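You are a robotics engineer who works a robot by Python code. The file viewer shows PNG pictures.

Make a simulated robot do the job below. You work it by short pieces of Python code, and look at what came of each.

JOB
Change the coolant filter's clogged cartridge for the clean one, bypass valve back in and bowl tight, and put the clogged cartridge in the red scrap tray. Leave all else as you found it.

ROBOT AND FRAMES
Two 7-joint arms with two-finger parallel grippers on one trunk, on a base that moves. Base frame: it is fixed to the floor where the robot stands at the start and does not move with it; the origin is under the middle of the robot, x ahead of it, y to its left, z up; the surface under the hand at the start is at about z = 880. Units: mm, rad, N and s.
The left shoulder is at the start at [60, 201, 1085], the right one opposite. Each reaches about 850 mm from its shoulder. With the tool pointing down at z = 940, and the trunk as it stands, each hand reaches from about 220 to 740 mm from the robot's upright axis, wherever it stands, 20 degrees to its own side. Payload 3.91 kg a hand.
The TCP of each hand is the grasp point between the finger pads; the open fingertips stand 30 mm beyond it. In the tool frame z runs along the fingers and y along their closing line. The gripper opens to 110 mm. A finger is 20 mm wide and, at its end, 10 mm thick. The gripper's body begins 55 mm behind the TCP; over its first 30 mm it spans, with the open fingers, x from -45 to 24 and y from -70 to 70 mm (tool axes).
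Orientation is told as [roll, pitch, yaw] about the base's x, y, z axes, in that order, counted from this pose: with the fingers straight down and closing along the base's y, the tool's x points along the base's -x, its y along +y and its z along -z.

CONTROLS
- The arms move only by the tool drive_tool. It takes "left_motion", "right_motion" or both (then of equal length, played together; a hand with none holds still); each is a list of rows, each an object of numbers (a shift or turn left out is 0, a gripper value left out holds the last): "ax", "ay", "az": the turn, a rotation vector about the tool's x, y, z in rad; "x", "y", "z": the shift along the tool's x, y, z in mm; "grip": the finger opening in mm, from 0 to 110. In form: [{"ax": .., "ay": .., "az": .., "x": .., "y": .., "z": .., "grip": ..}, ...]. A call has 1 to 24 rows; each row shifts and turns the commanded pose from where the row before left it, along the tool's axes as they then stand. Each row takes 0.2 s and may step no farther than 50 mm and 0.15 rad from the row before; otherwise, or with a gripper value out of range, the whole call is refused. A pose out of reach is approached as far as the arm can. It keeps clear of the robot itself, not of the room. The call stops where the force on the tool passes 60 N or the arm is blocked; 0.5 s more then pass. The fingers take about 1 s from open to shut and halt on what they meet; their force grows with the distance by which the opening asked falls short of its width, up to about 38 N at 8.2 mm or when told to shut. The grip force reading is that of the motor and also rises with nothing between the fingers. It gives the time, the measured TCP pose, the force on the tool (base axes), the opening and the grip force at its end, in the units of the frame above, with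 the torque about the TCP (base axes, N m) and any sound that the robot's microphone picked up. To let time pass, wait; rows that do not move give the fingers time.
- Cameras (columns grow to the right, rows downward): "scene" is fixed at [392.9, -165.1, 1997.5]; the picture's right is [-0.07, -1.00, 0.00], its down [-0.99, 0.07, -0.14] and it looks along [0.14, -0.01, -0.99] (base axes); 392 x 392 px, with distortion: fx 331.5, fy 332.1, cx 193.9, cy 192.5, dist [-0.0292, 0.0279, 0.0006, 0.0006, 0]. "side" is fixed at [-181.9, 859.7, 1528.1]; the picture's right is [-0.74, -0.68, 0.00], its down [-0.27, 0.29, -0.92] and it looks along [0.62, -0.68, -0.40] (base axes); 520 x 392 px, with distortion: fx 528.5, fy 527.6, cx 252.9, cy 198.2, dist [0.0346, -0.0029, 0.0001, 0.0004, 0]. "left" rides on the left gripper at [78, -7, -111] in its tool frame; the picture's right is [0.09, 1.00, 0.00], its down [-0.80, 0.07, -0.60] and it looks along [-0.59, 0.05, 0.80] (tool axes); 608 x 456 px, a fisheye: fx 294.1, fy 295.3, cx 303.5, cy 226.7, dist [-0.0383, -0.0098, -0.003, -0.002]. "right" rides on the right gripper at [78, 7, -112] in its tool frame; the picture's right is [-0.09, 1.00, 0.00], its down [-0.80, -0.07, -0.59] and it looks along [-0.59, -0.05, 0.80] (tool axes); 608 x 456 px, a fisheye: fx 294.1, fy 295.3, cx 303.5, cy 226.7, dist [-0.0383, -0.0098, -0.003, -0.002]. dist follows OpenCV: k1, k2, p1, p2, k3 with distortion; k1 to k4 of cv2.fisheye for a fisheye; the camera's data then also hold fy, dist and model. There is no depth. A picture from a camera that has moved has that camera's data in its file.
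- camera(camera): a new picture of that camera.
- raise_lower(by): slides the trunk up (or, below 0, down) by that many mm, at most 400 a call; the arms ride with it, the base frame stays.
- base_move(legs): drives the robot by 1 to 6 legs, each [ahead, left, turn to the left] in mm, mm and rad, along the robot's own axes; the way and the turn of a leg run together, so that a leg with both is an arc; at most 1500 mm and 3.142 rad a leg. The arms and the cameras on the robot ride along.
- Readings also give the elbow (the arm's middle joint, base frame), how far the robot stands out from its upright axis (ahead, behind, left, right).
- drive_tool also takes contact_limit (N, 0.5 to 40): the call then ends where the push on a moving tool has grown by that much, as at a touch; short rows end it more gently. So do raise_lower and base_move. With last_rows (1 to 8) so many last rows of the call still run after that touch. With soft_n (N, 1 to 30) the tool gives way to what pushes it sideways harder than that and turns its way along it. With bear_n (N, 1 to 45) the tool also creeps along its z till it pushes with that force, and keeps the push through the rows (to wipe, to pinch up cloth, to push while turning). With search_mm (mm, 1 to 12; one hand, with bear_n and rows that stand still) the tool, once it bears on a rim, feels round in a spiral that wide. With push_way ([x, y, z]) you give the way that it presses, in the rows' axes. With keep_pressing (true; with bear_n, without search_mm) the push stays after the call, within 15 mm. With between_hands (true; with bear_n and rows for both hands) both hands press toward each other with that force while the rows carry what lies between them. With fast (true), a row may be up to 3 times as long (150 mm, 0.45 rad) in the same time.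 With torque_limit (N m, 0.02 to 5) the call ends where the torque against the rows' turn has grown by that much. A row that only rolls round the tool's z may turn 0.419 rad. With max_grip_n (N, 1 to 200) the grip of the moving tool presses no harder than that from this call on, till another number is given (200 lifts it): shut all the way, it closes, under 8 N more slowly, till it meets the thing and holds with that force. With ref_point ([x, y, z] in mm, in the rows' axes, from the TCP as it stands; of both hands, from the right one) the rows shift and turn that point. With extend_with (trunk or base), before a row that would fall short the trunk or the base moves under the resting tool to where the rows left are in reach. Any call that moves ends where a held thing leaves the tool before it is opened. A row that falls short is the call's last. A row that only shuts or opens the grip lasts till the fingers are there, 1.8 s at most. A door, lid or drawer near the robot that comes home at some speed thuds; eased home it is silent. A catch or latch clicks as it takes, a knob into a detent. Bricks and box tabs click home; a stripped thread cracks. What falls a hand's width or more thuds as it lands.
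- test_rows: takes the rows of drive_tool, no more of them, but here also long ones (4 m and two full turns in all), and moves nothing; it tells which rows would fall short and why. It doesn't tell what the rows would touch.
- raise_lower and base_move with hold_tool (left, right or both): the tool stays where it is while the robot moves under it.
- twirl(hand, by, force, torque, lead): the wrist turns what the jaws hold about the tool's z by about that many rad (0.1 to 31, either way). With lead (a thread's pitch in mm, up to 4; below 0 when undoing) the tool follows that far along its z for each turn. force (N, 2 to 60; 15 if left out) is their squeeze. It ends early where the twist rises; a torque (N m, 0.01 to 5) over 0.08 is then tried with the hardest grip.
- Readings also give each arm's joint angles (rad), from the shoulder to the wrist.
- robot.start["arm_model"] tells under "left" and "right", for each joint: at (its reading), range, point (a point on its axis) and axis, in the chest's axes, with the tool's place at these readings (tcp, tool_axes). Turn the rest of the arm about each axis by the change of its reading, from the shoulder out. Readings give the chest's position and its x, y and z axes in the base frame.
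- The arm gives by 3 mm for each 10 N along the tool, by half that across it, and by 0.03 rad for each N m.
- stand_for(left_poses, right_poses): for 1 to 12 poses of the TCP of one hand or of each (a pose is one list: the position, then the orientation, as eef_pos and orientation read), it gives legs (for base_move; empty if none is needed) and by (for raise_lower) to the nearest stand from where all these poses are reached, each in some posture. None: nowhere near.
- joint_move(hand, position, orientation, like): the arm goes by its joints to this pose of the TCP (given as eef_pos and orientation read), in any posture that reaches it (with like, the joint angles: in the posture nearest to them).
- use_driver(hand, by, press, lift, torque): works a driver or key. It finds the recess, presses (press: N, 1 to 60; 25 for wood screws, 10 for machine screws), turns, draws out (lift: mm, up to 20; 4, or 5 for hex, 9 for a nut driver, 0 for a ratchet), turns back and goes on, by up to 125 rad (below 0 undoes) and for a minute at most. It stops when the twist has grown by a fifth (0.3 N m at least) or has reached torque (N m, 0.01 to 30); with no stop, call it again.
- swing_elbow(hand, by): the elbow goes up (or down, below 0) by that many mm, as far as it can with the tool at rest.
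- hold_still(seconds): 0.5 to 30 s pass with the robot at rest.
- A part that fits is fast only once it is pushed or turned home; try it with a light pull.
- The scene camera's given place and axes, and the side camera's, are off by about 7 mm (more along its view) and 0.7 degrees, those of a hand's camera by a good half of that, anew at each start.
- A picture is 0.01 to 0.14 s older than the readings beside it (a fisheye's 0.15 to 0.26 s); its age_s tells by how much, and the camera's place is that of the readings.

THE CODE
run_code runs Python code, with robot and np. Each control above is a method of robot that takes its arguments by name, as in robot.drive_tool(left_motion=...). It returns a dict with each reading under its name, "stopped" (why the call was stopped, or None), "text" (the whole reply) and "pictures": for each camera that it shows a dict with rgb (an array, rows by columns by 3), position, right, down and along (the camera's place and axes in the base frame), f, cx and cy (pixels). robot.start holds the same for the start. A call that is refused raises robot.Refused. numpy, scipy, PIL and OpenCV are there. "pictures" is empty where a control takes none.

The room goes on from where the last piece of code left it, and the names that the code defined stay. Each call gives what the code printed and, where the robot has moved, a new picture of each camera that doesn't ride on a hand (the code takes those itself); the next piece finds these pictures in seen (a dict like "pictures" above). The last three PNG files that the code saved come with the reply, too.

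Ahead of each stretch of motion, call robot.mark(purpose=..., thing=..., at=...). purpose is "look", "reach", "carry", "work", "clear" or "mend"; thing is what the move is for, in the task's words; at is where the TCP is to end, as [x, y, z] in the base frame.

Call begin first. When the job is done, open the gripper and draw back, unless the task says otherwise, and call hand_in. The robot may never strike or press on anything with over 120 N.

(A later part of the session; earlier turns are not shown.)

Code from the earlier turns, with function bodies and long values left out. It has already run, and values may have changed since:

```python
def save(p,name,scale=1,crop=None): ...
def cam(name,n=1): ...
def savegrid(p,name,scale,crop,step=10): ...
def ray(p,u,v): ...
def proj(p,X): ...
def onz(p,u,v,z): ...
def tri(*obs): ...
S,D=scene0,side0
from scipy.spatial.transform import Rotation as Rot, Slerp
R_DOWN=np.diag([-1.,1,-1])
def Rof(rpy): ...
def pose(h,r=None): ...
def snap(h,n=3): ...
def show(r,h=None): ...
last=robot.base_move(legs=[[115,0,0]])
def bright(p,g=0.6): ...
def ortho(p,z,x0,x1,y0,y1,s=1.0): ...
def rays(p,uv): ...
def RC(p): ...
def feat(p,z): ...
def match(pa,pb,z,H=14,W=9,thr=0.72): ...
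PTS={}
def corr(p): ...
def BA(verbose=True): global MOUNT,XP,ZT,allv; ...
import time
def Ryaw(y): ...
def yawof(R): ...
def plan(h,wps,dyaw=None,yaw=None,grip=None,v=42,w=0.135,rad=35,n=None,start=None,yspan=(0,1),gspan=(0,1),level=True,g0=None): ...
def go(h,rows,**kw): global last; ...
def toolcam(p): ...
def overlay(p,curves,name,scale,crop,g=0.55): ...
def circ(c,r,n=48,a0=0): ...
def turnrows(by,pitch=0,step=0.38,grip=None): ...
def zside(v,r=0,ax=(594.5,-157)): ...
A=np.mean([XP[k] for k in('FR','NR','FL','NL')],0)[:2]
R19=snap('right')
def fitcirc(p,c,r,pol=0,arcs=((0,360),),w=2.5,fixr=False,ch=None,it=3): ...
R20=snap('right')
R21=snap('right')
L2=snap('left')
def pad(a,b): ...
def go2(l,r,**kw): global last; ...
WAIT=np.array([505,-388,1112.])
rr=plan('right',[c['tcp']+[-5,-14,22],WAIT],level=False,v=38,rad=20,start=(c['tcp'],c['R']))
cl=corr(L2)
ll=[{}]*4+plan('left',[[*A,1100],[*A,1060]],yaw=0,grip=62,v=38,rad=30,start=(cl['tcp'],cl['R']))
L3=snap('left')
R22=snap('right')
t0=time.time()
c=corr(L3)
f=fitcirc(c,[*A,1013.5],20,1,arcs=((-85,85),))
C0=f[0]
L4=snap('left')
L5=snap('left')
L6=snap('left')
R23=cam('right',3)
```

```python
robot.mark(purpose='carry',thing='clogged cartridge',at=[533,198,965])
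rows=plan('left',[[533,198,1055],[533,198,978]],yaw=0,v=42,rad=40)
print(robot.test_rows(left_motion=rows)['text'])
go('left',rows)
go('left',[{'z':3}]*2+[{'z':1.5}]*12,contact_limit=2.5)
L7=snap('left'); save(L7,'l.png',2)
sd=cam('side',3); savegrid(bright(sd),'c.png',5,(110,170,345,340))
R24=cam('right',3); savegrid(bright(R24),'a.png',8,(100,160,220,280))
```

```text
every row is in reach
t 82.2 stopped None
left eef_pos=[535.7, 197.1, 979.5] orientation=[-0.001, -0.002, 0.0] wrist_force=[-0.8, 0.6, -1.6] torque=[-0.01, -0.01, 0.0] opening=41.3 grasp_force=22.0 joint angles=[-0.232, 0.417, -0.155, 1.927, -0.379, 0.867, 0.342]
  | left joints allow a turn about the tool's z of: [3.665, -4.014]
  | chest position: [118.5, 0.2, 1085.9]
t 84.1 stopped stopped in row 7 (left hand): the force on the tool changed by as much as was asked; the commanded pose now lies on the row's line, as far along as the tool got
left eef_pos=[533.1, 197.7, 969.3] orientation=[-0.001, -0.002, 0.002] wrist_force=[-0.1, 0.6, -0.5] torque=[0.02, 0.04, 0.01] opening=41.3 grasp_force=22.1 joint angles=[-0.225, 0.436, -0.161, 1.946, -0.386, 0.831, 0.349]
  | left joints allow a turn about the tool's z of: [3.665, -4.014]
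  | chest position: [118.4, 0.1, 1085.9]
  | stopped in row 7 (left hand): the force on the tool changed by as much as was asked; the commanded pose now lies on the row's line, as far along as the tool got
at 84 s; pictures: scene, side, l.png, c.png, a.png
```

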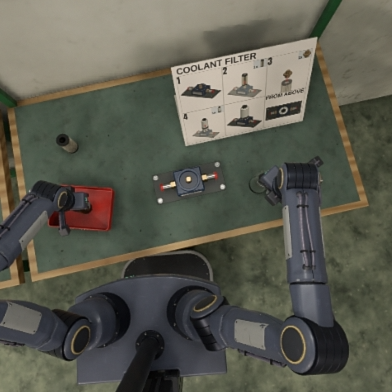

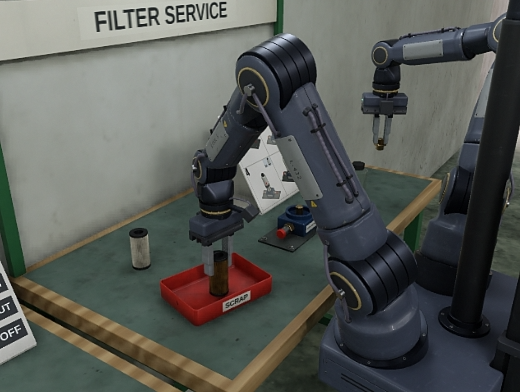

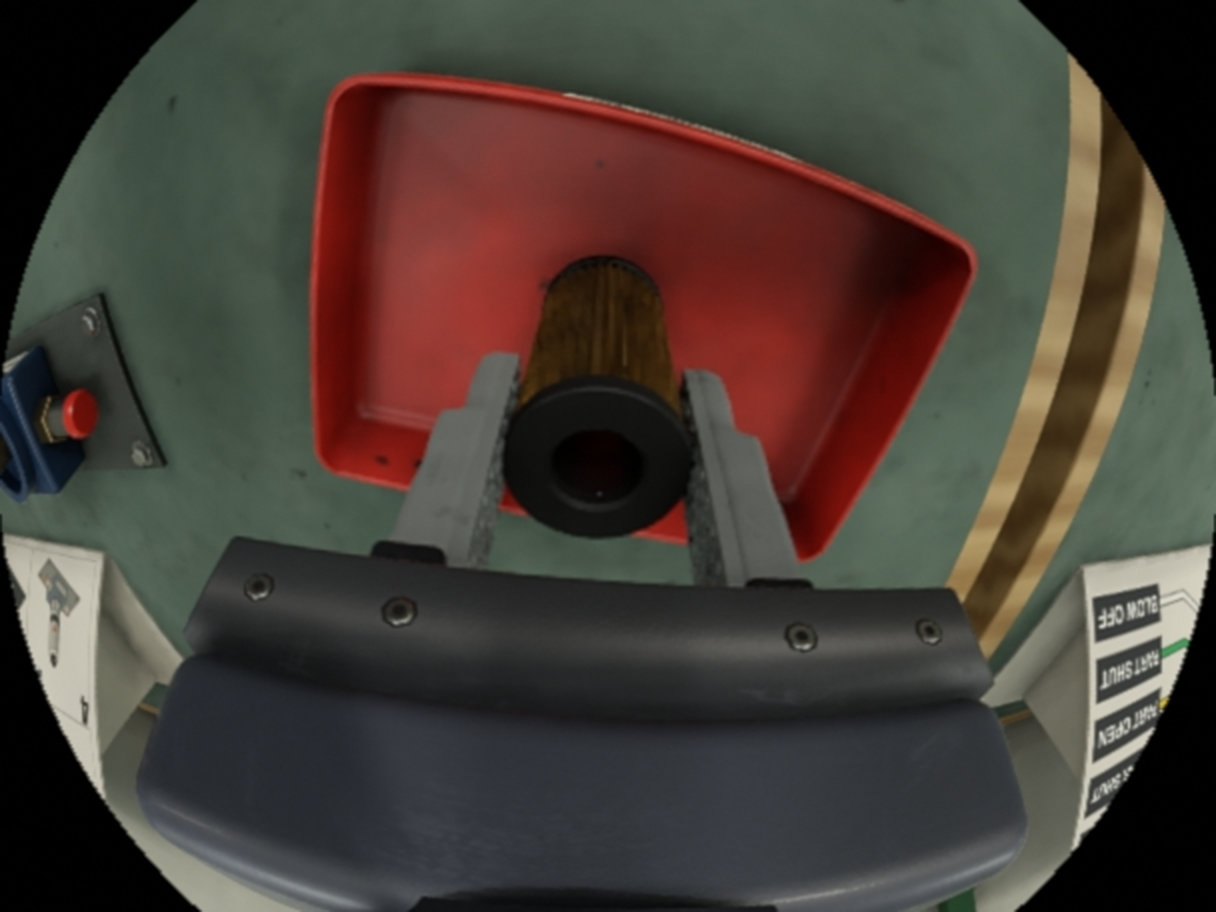

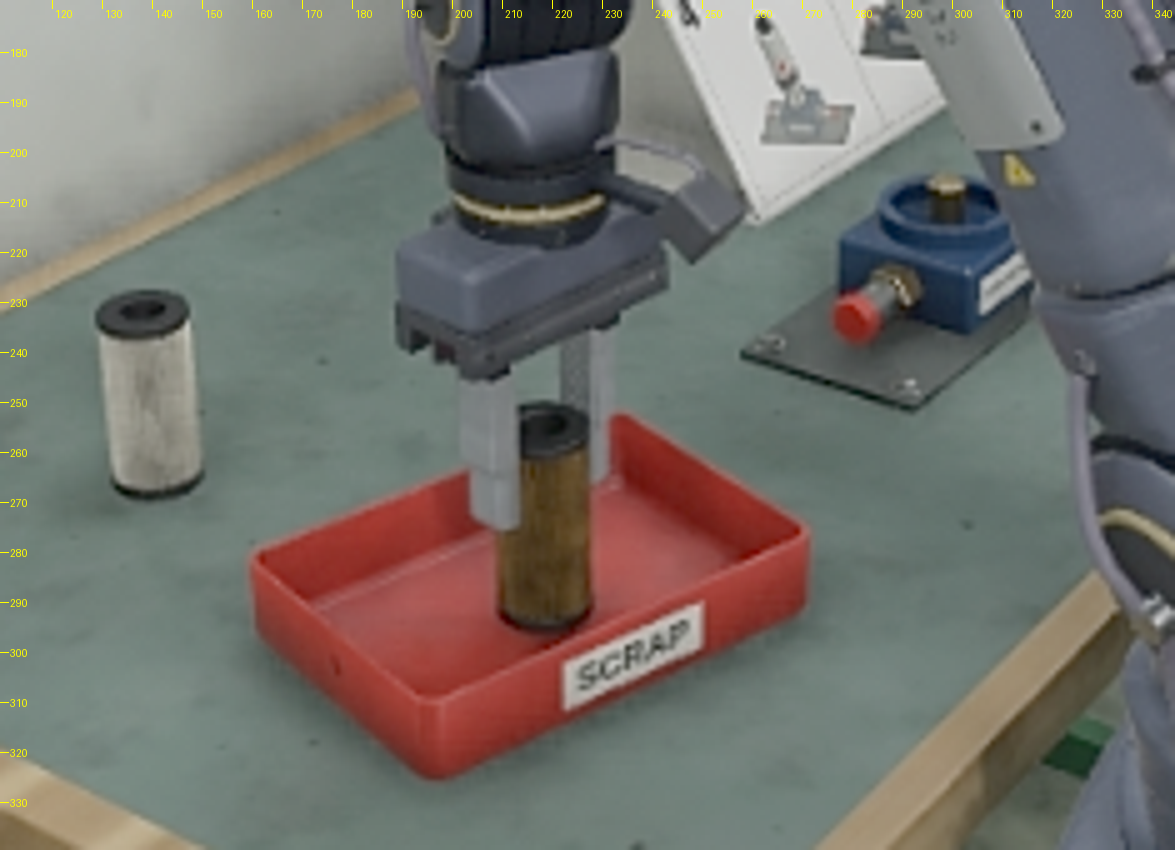

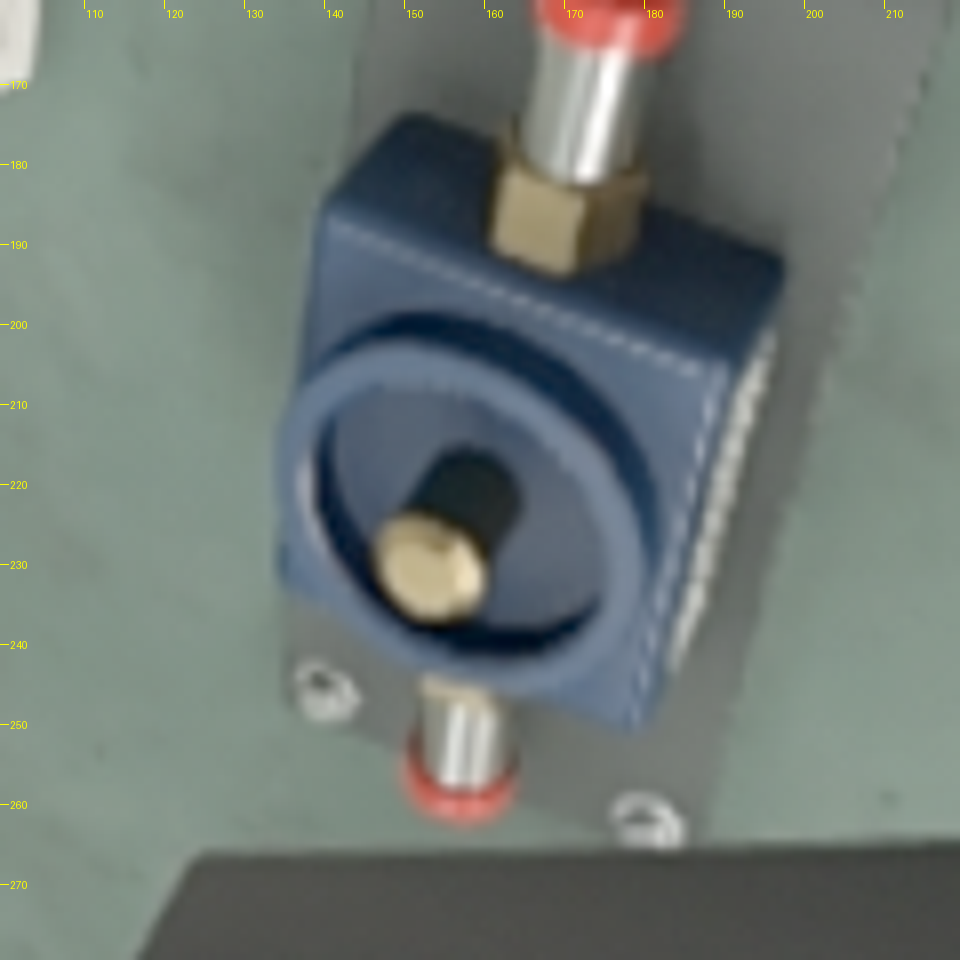

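```python
robot.mark(purpose='clear',thing='clogged cartridge',at=[534,198,1035])
go('left',[{'grip':63}])
p,R=pose('left'); p=(p+L7['tcp'])/2
robot.mark(purpose='reach',thing='clean cartridge',at=[748,238.5,1012])
rows=plan('left',[[p[0],p[1],1045],[748,238.5,1045],[748,238.5,1012]],yaw=0,v=38,rad=25,start=(p,R))
print(robot.test_rows(left_motion=rows)['text'])
go('left',rows)
L8=snap('left'); save(L8,'l.png',2)
overlay(toolcam(L8),[circ([0,0,46],20.5),circ([0,0,46],10),circ([0,0,132],20.5)],'a.png',7,(230,70,380,230))
BA(False); c=corr(L8); print(c['tcp'],Rot.from_matrix(c['R']@R_DOWN).as_euler('xyz'))
for z in (965,967,969): print(fitcirc(c,[748,238.5,z],20.4,1,arcs=((-85,85),),w=4),fitcirc(c,[748,238.5,z],10,1,w=4))
for q in (L4,L5,L6):
    k=corr(q); print(k['tcp'],Rot.from_matrix(k['R']@R_DOWN).as_euler('xyz'),fitcirc(toolcam(q),[1,0,-5],20.4,1,arcs=((110,250),)),fitcirc(toolcam(q),[1,0,-5],10,1,arcs=((-90,90),)))
```

```text
t 85.3 stopped None
left eef_pos=[533.1, 197.8, 969.2] orientation=[-0.001, 0.0, 0.002] wrist_force=[0.5, -0.1, -0.2] torque=[0.0, -0.03, 0.02] opening=63.7 grasp_force=0.1 joint angles=[-0.225, 0.436, -0.161, 1.944, -0.386, 0.831, 0.349]
  | left joints allow a turn about the tool's z of: [3.665, -4.014]
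  | chest position: [118.4, 0.1, 1085.9]
every row is in reach
t 87.8 stopped None
left eef_pos=[749.3, 241.6, 1012.4] orientation=[-0.001, 0.0, 0.002] wrist_force=[-0.2, 0.8, 0.0] torque=[0.0, -0.01, 0.04] opening=63.7 grasp_force=0.0 joint angles=[-0.066, 0.911, -0.122, 0.888, -0.26, 1.351, 0.049]
  | left joints allow a turn about the tool's z of: [3.316, -3.316]
  | chest position: [119.0, 0.1, 1085.9]
[ 747.317  238.964 1013.755] [-0.002  0.002  0.001]
(array([750.04, 240.12, 965.  ]), 20.99, 0.07) (array([749.65, 240.26, 965.  ]), 10.3, 0.15)
(array([748.98, 240.05, 967.  ]), 20.71, 0.1) (array([748.59, 240.17, 967.  ]), 10.16, 0.14)
(array([747.9 , 239.96, 969.  ]), 20.44, 0.07) (array([747.53, 240.09, 969.  ]), 10.03, 0.15)
[ 593.633 -157.187 1008.778] [ 0.003 -0.002  0.002] (array([ 1.19,  1.05, -5.  ]), 20.43, 0.07) (array([ 1.28,  1.02, -5.  ]), 9.96, 0.11)
[ 594.279 -156.829 1009.33 ] [-0.001  0.002 -0.007] (array([ 1.81, -0.02, -5.  ]), 20.24, 0.12) (array([ 2.54, -0.23, -5.  ]), 9.41, 0.11)
[ 592.738 -157.024 1065.036] [ 0.     0.002 -0.007] (array([ 1.63,  0.05, -5.  ]), 20.06, 0.09) (array([ 2.33, -0.2 , -5.  ]), 9.73, 0.12)
at 88 s; pictures: scene, side, l.png, a.png
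```

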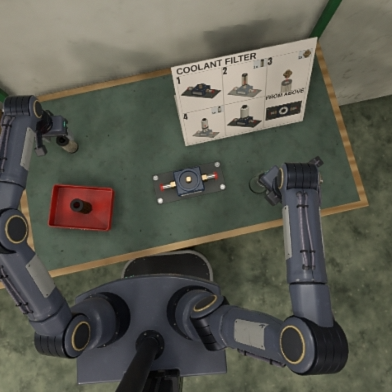

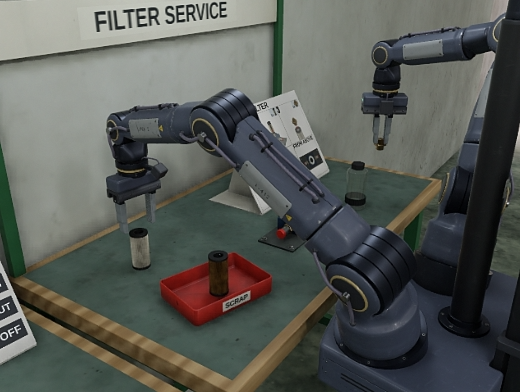

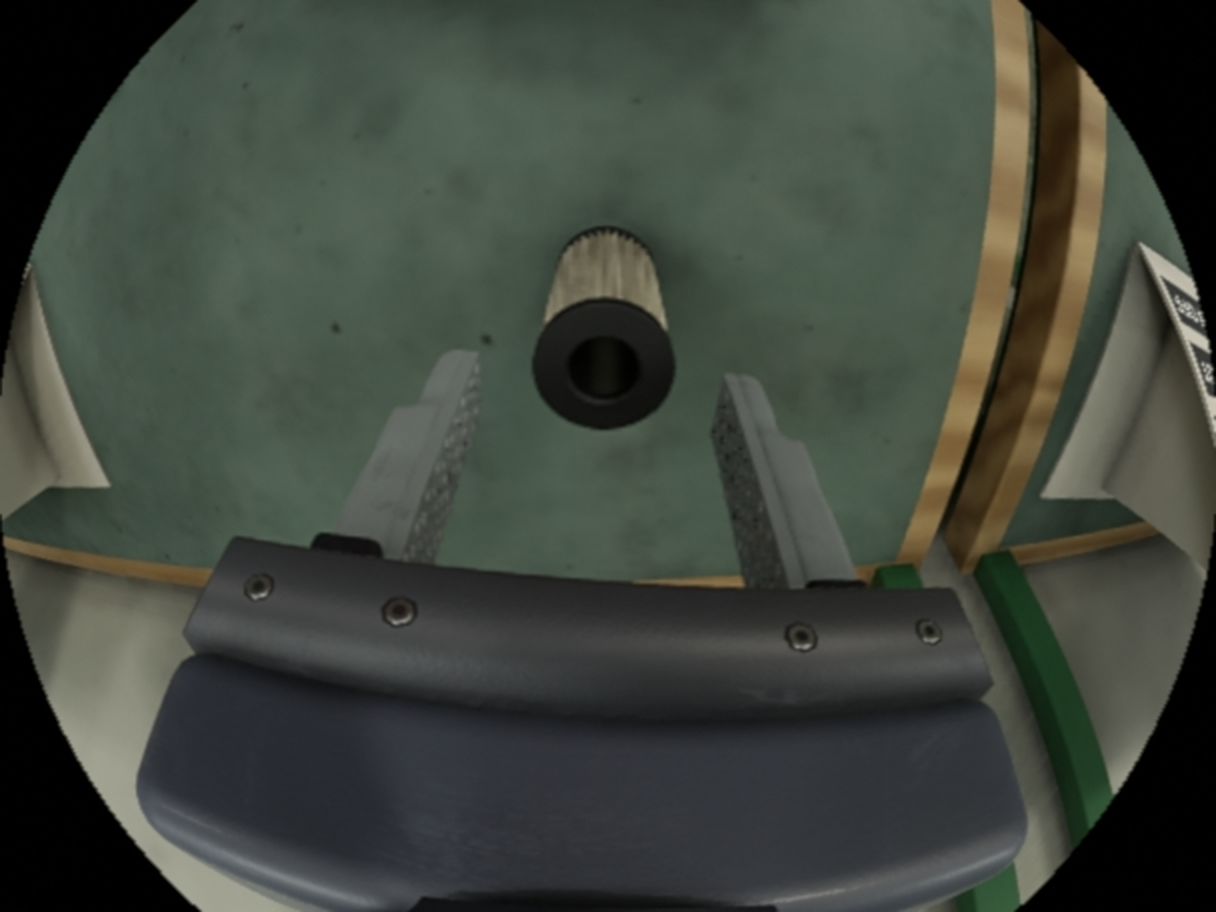

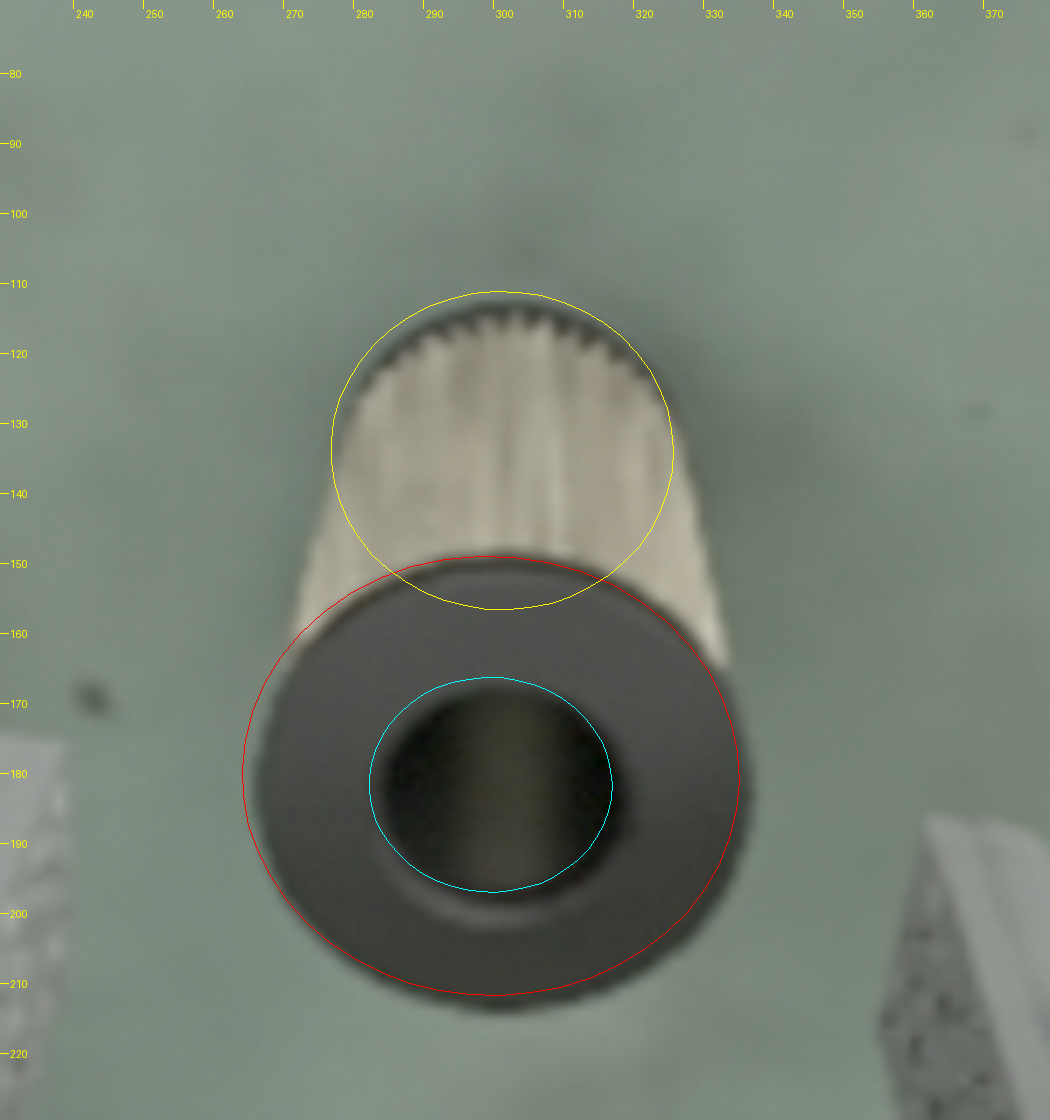

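```python
robot.mark(purpose='reach',thing='clean cartridge',at=[748.2,240,963.5])
go('left',plan('left',[[748.2,240.05,963.5]],yaw=0,v=20,start=(c['tcp'],c['R'])))
L9=cam('left',3); L9['hand']='left'
go('left',[{'grip':0},{}],max_grip_n=25)
L10=snap('left')
overlay(toolcam(L9),[circ([0,0,-5],20),circ([0,0,-5],10),circ([0,0,83],20)],'a.png',5,(210,90,390,290))
overlay(toolcam(L10),[circ([0,0,-5],20),circ([0,0,-5],10),circ([0,0,83],20)],'b.png',5,(210,90,390,290))
overlay(toolcam(L5),[circ([0,0,-5],20),circ([0,0,-5],10),circ([0,0,83],20)],'c.png',5,(210,90,390,290))
for q in (L9,L10):
    print(fitcirc(toolcam(q),[0,0,-5],20.4,1,arcs=((110,250),)),fitcirc(toolcam(q),[0,0,-5],10,1,arcs=((-90,90),)))
```

```text
t 89.0 stopped None
left eef_pos=[749.0, 242.6, 960.8] orientation=[-0.001, 0.0, 0.002] wrist_force=[0.3, 0.2, -1.1] torque=[0.0, -0.03, 0.01] opening=63.7 grasp_force=0.1 joint angles=[-0.038, 0.956, -0.126, 0.958, -0.262, 1.227, 0.054]
  | left joints allow a turn about the tool's z of: [3.316, -3.316]
  | chest position: [119.0, 0.1, 1085.9]
t 90.6 stopped None
left eef_pos=[749.5, 242.4, 960.3] orientation=[0.002, -0.003, 0.0] wrist_force=[0.3, 0.1, 0.4] torque=[-0.04, 0.04, 0.0] opening=40.9 grasp_force=22.1 joint angles=[-0.04, 0.956, -0.127, 0.962, -0.264, 1.222, 0.056]
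  | left joints allow a turn about the tool's z of: [3.316, -3.316]
  | chest position: [118.7, 0.1, 1084.7]
(array([-1.12, -1.14, -5.  ]), 20.66, 0.07) (array([-0.28, -1.09, -5.  ]), 9.85, 0.15)
(array([-3.01,  0.02, -5.  ]), 20.93, 0.06) (array([-2.28,  0.13, -5.  ]), 9.93, 0.14)
at 91 s; pictures: scene, side, a.png, b.png, c.png
```

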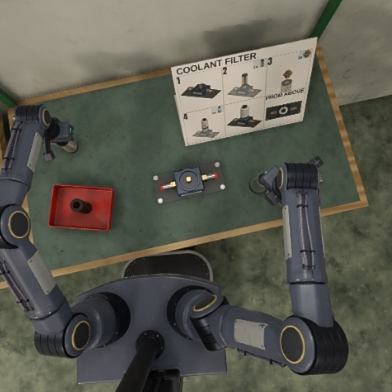

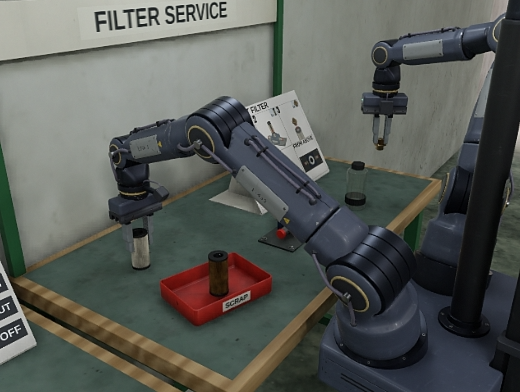

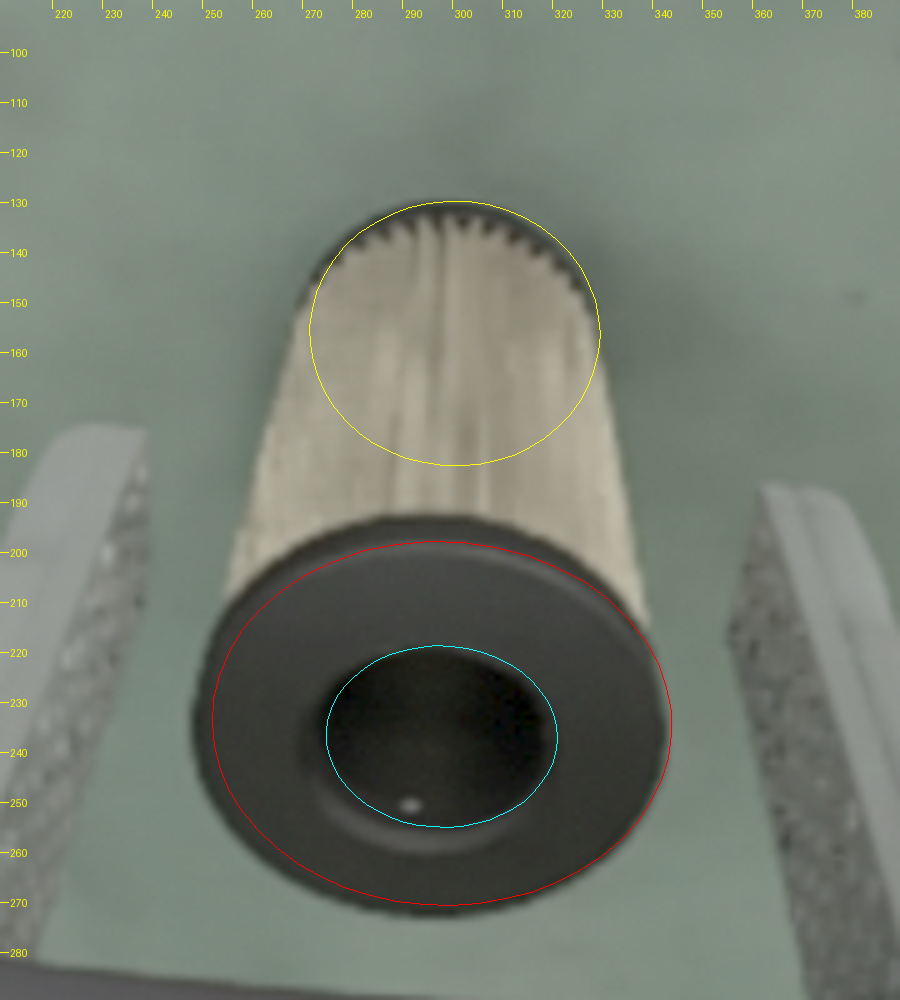

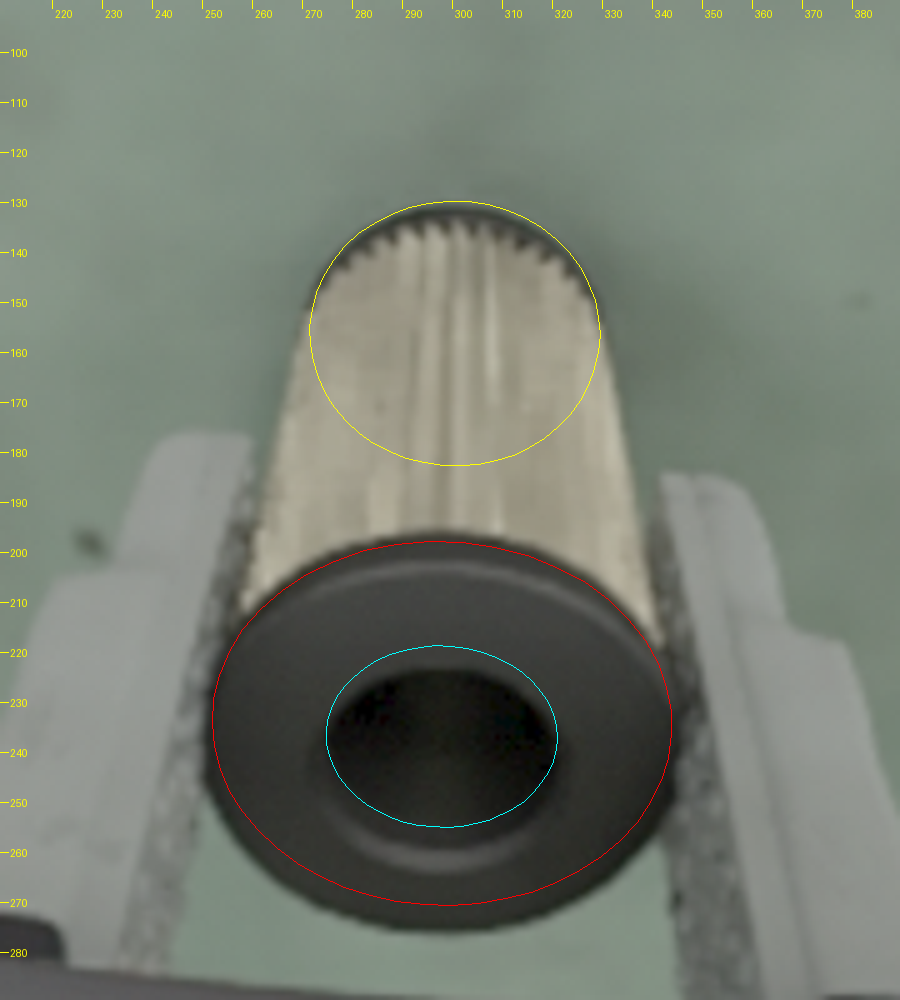

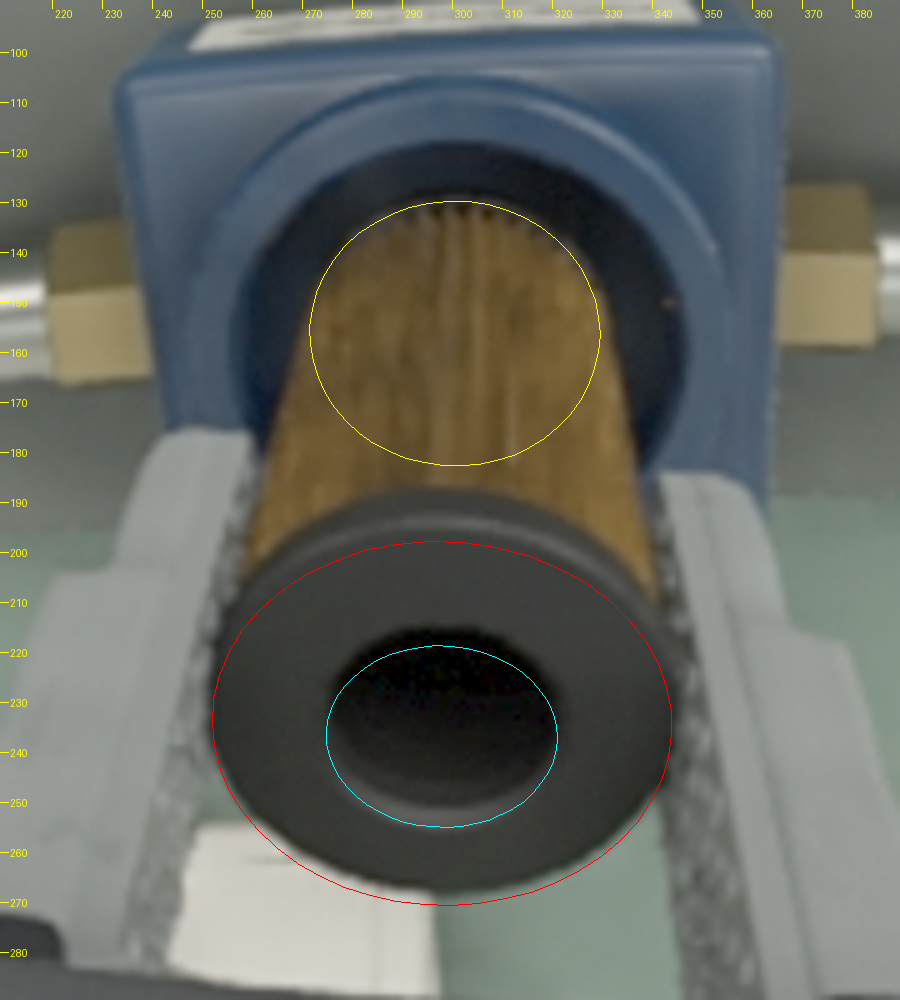

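```python
robot.mark(purpose='carry',thing='clean cartridge',at=[593,-156.3,1006])
p,R=pose('left'); p=np.array([748.8,241.2,961.0])
rows=plan('left',[[746,234,1040],[593.0,-156.3,1072],[593.0,-156.3,1036]],yaw=0,v=40,rad=30,start=(p,R))
print(robot.test_rows(left_motion=rows)['text'])
go('left',rows)
L11=snap('left'); R25=snap('right'); sd=cam('side',4)
BA(False); c=corr(L11); print(c['tcp'],Rot.from_matrix(c['R']@R_DOWN).as_euler('xyz'))
def withpose(p,ref):
    q=dict(corr(ref)); q['rgb']=p['rgb']; return q
zt_=c['tcp'][2]+8
cur=[circ([*A,zt_],20.4),circ([*A,zt_-88],20.4),circ([*A,933],30.3),circ([*A,945],9)]
overlay(c,cur,'a.png',5,(210,80,390,290))
overlay(corr(R25),cur,'b.png',10,(110,185,200,275))
overlay(withpose(sd,D),cur,'c.png',13,(265,155,330,230))
print(fitcirc(toolcam(L11),[-2,0,-5],20.4,1,arcs=((110,250),)),fitcirc(toolcam(L11),[-2,0,-5],10,1,arcs=((-90,90),)))
```

```text
every row is in reach
t 94.0 stopped None
left eef_pos=[594.1, -154.7, 1034.2] orientation=[-0.002, -0.003, -0.001] wrist_force=[0.1, -0.4, -1.4] torque=[0.05, 0.0, 0.01] opening=40.9 grasp_force=22.1 joint angles=[-0.778, 1.044, -0.059, 1.016, -0.209, 1.325, 0.819]
  | left joints allow a turn about the tool's z of: [4.189, -2.618]
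  | chest position: [118.3, -0.8, 1086.3]
[ 593.183 -155.702 1038.512] [ 0.002 -0.003  0.001]
(array([-3.35,  0.23, -5.  ]), 20.77, 0.07) (array([-2.6 ,  0.07, -5.  ]), 10.21, 0.1)
at 94 s; pictures: scene, side, a.png, b.png, c.png
```

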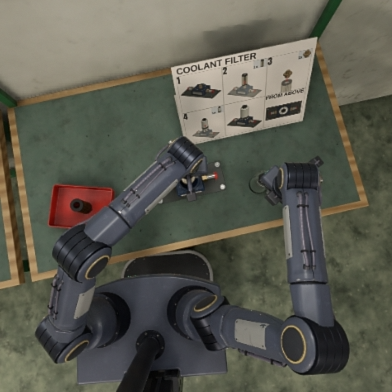

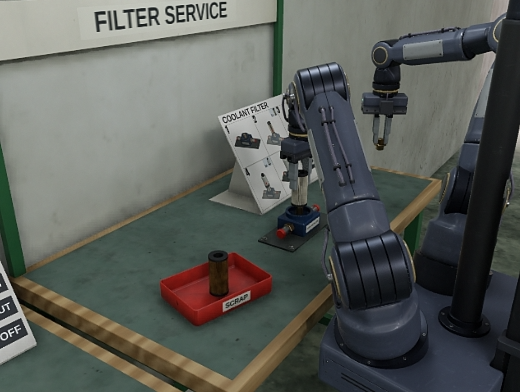

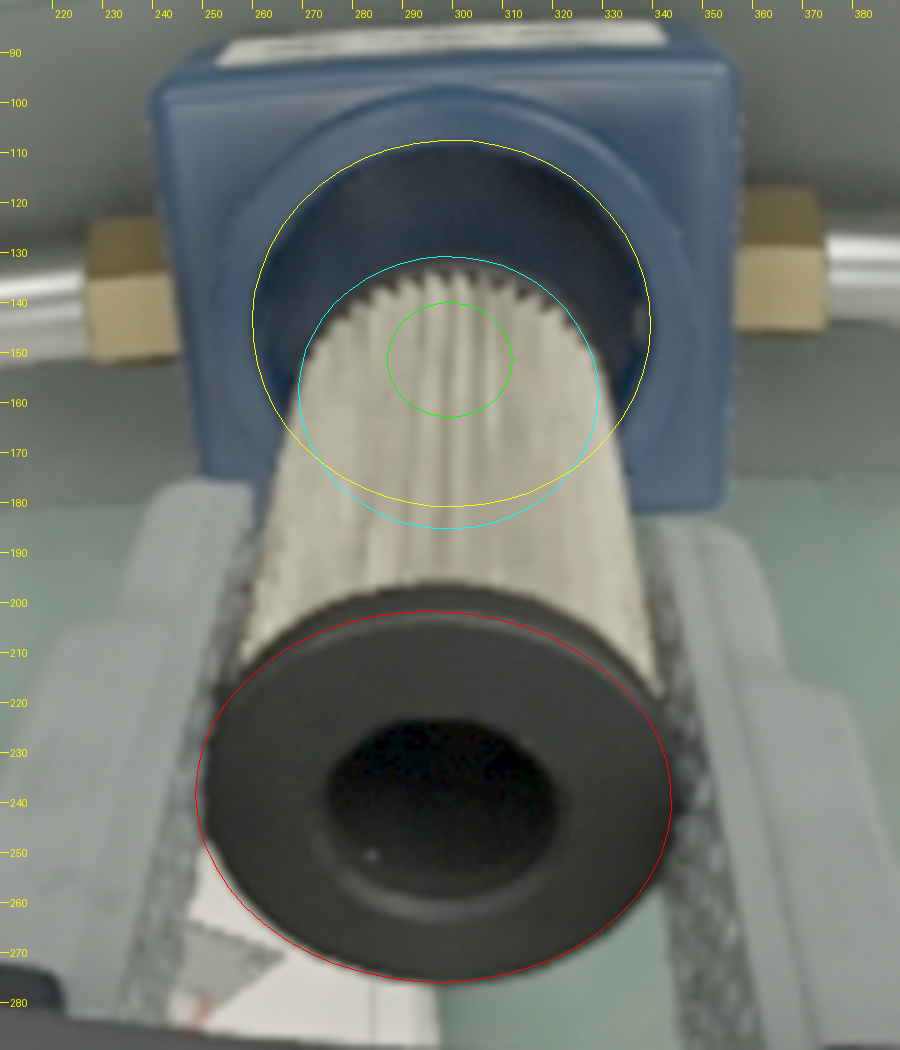

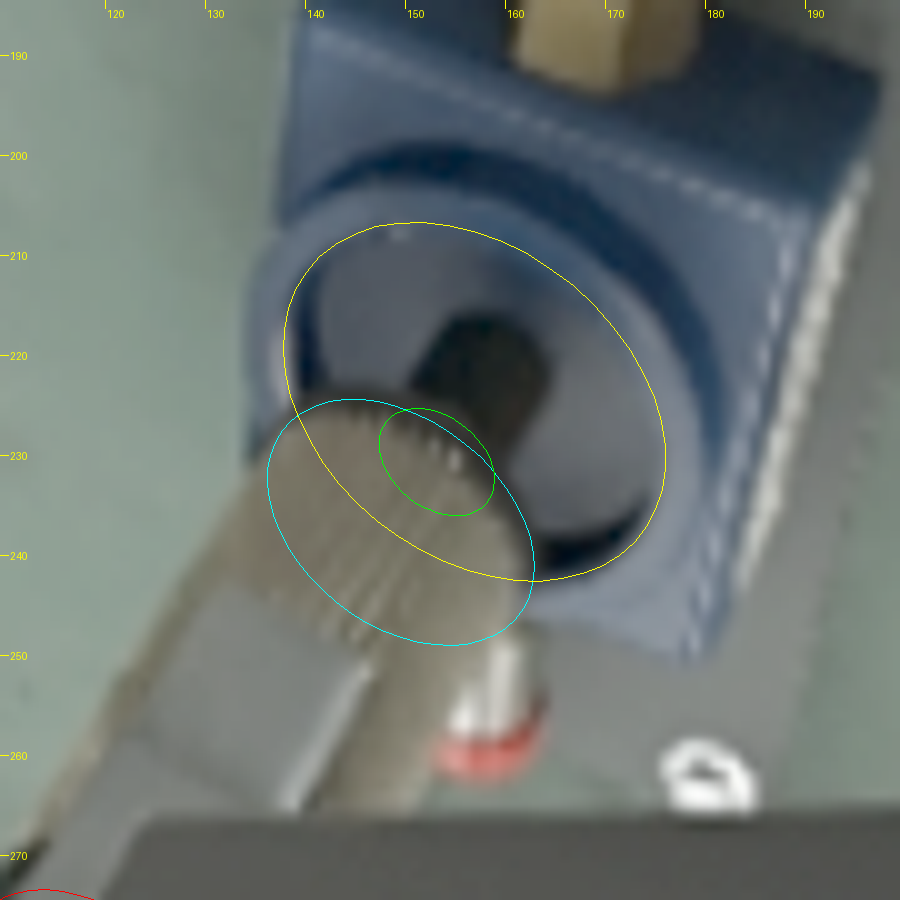

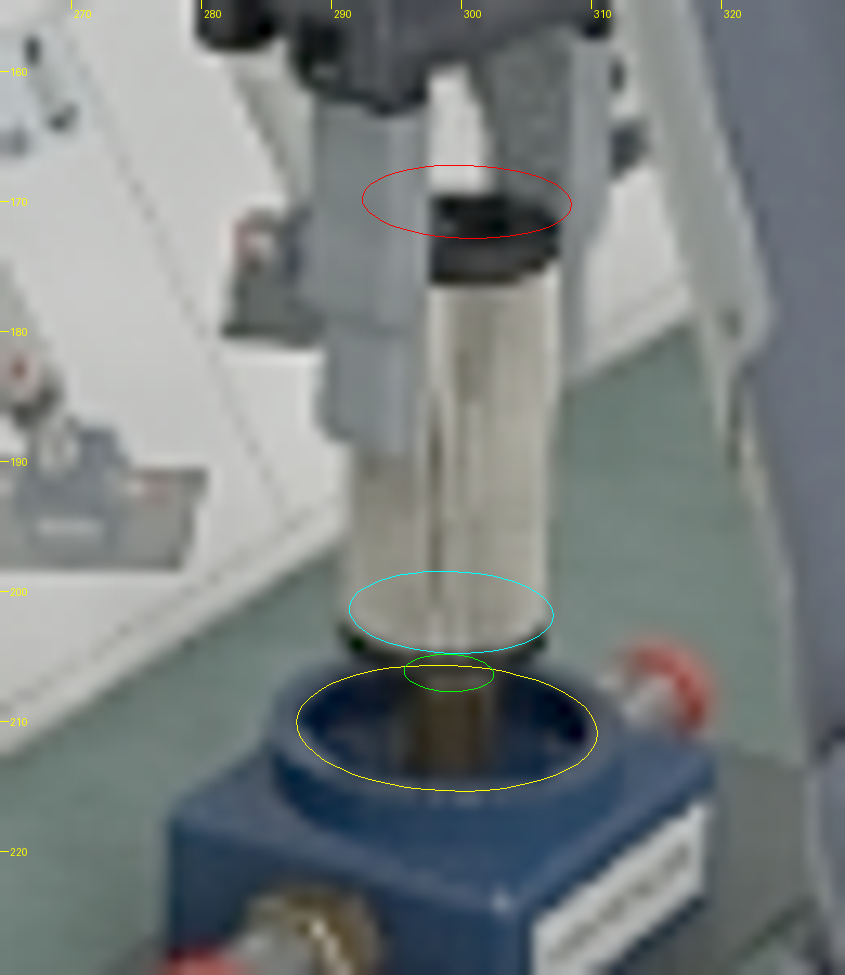

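```python
p,R=pose('left'); d=R.T@np.array([-1.8,-0.6,-2.0])
rows=[{'x':d[0],'y':d[1],'z':d[2]},{'z':2},{'z':2},{'z':2},{'z':2},{'z':2},{'z':3},{'z':3},{'z':3},{'z':3}]+[{'z':1.5}]*8
go('left',rows,contact_limit=7)
L12=snap('left'); R26=cam('right',3); sd=cam('side',4)
cur=[circ([*A,1013.5],20.5),circ([*A,925.5],20.5),circ([*A,933],30.3)]
overlay(toolcam(L12),[circ([0,0,-5],20),circ([0,0,-5],10),circ([0,0,83],20)],'a.png',5,(210,90,390,290))
overlay(withpose(R26,R25),cur,'b.png',10,(110,185,200,275))
overlay(withpose(sd,D),cur,'c.png',13,(265,155,330,230))
```

```text
t 97.9 stopped stopped in row 17 (left hand): the force on the tool changed by as much as was asked; the commanded pose now lies on the row's line, as far along as the tool got
left eef_pos=[593.4, -157.1, 1005.4] orientation=[0.007, -0.005, 0.002] wrist_force=[0.3, 1.2, 0.1] torque=[0.03, -0.04, -0.01] opening=40.9 grasp_force=22.2 joint angles=[-0.775, 1.075, -0.066, 1.056, -0.215, 1.257, 0.829]
  | left joints allow a turn about the tool's z of: [4.189, -2.618]
  | chest position: [118.1, -0.8, 1086.3]
  | stopped in row 17 (left hand): the force on the tool changed by as much as was asked; the commanded pose now lies on the row's line, as far along as the tool got
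at 98 s; pictures: scene, side, a.png, b.png, c.png
```

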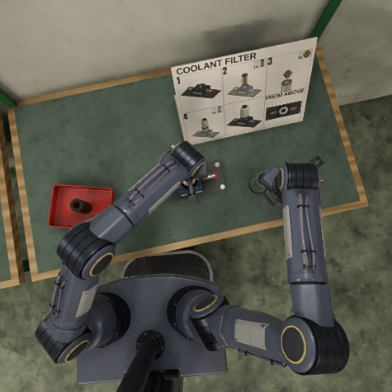

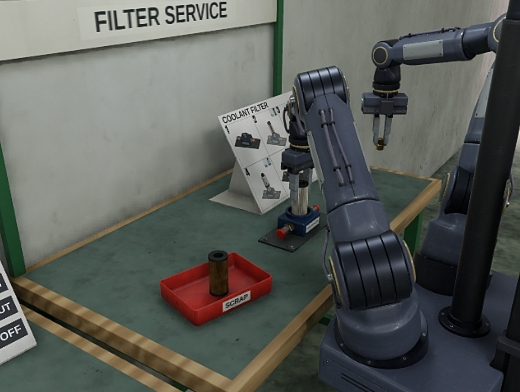

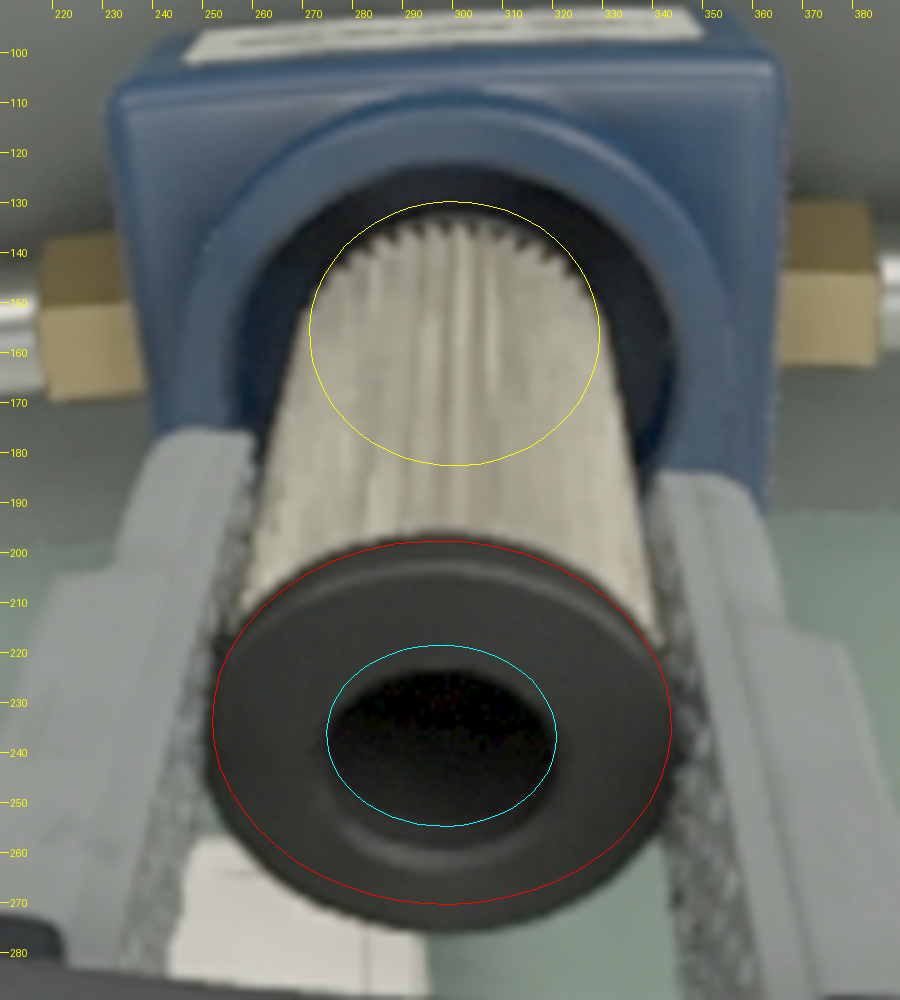

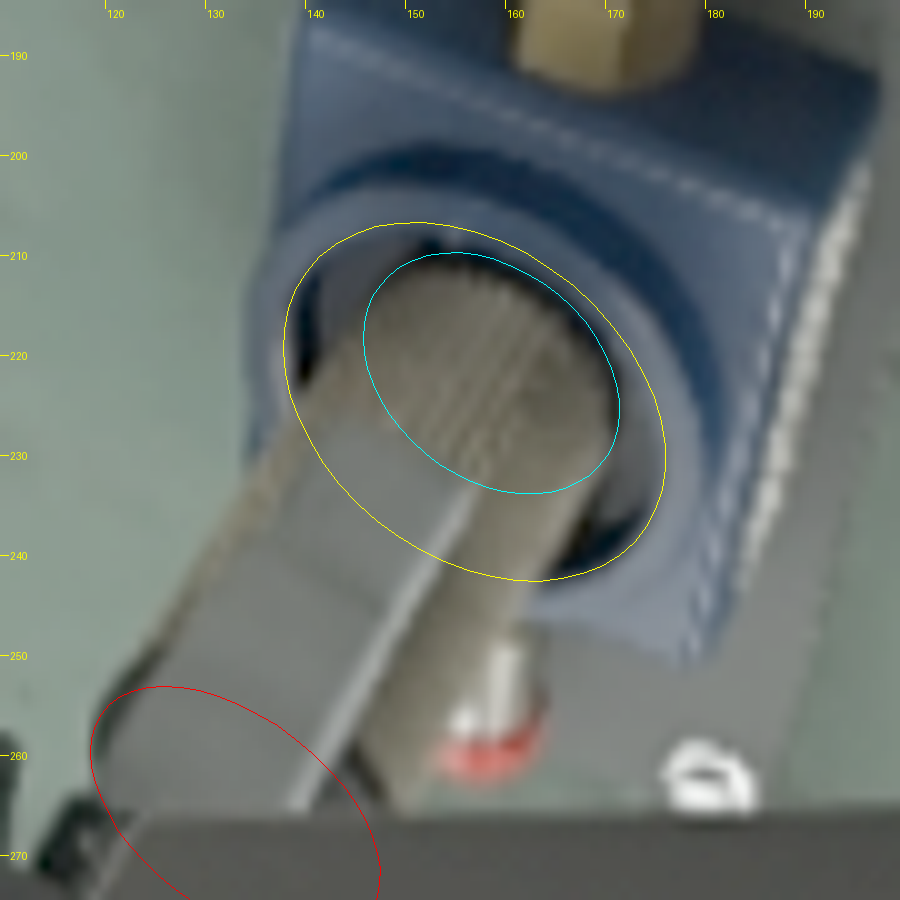

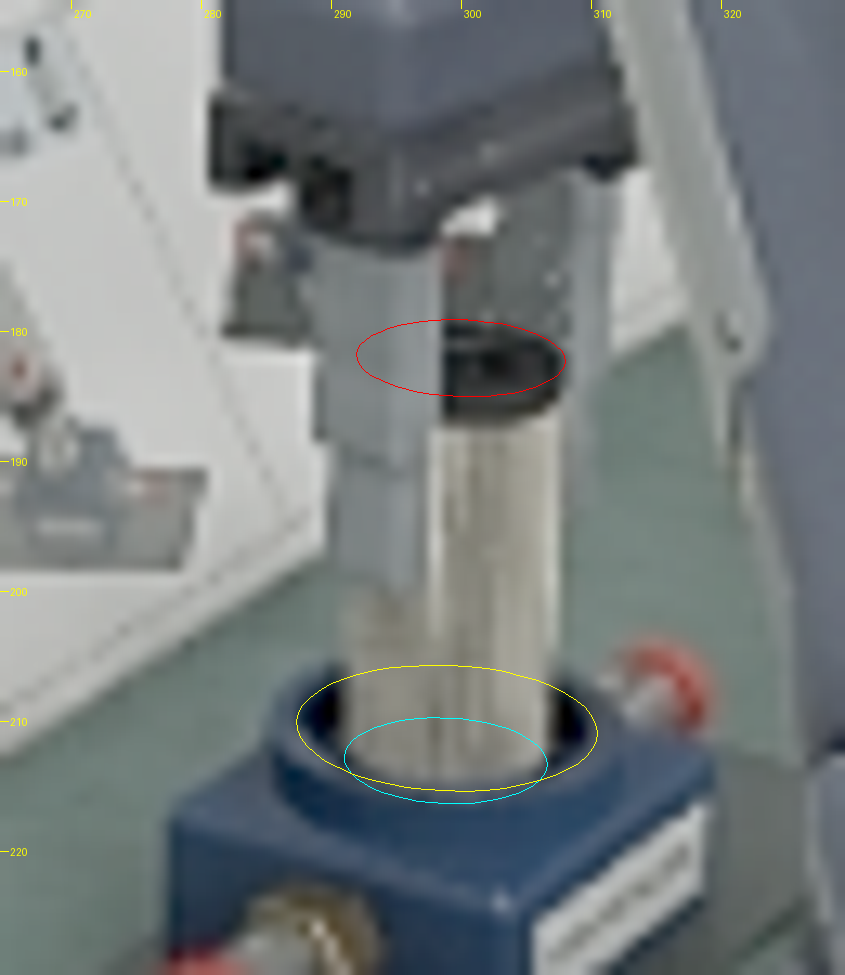

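```python
robot.mark(purpose='clear',thing='clean cartridge',at=[520,90,1120])
go('left',[{'grip':62}])
p,R=pose('left'); p=(p+L12['tcp'])/2
ll=plan('left',[[p[0],p[1],1085],[520,90,1120]],yaw=0,v=42,rad=25,start=(p,R))
cr=corr(R25); pr=(np.array(last['right_eef_pos'])+cr['tcp'])/2; print(pr,cr['tcp'])
rr=[{}]*6+plan('right',[[594.0,-157.0,1105],[594.0,-157.0,1077]],yaw=2.251,v=36,rad=18,start=(pr,cr['R']))
robot.mark(purpose='carry',thing='bypass valve',at=[594,-157,1048])
go2(ll,rr)
R27=snap('right'); L13=snap('left'); sd=cam('side',4)
BA(False); c=corr(R27); print(c['tcp'],Rot.from_matrix(c['R']@R_DOWN).as_euler('xyz'))
for q in (R21,R27):
    k=corr(q); print(k['tcp'],fitcirc(k,[*A,1013.5],10,1,arcs=((-100,0),)),fitcirc(k,[*A,1013.5],20.5,1,arcs=((-150,50),)),fitcirc(toolcam(q),[-1,0,31.6],17,-1,arcs=((-40,40),),fixr=True,ch=(1,0,-1)))
cur=[circ([*A,1013.5],20.5),circ([*A,1013.5],10),circ([*A,933],30.3),circ([*A,c['tcp'][2]-31.6],17)]
overlay(c,cur,'a.png',7,(240,70,380,230))
overlay(corr(L13),cur,'b.png',7,(40,130,200,280))
overlay(withpose(sd,D),cur,'c.png',13,(265,155,330,230))
```

```text
t 98.6 stopped None
left eef_pos=[593.6, -157.2, 1005.6] orientation=[0.007, -0.003, 0.002] wrist_force=[0.7, -0.6, -0.4] torque=[0.0, -0.01, 0.0] opening=62.0 grasp_force=0.0 joint angles=[-0.775, 1.075, -0.066, 1.054, -0.215, 1.258, 0.827]
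  | left joints allow a turn about the tool's z of: [4.189, -2.618]
  | chest position: [118.1, -0.9, 1086.3]
[ 504.896 -387.495 1116.598] [ 504.993 -387.491 1115.697]
16 every row is in reach
t 102.3 stopped None
left eef_pos=[519.7, 91.9, 1119.8] orientation=[-0.001, 0.0, 0.002] wrist_force=[-0.4, 0.6, -0.6] torque=[0.01, 0.0, 0.01] opening=62.0 grasp_force=0.0 joint angles=[-0.606, 0.319, -0.134, 1.693, -0.278, 1.304, 0.571]
right eef_pos=[591.7, -157.4, 1077.4] orientation=[0.003, 0.003, 2.249] wrist_force=[0.9, 0.1, -0.6] torque=[0.0, -0.01, 0.01] opening=15.9 grasp_force=23.1 joint angles=[0.351, 0.6, 0.901, 1.571, -0.778, 1.435, -1.534]
  | left joints allow a turn about the tool's z of: [3.84, -2.618]
  | right joints allow a turn about the tool's z of: [4.887, -1.745]
  | chest position: [117.6, -0.0, 1085.2]
[ 592.821 -157.633 1076.631] [0.004 0.003 2.25 ]
[ 593.654 -158.399 1075.455] (array([ 593.67, -157.32, 1013.5 ]), 10.04, 0.09) (array([ 594.07, -157.44, 1013.5 ]), 20.84, 0.26) (array([-0.17,  0.19, 31.6 ]), 17.0, 0.18)
[ 592.821 -157.633 1076.631] (array([ 594.22, -158.22, 1013.5 ]), 9.39, 0.05) (array([ 594.6 , -158.36, 1013.5 ]), 20.66, 0.19) (array([-0.24,  0.2 , 31.6 ]), 17.0, 0.12)
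at 102 s; pictures: scene, side, a.png, b.png, c.png
```

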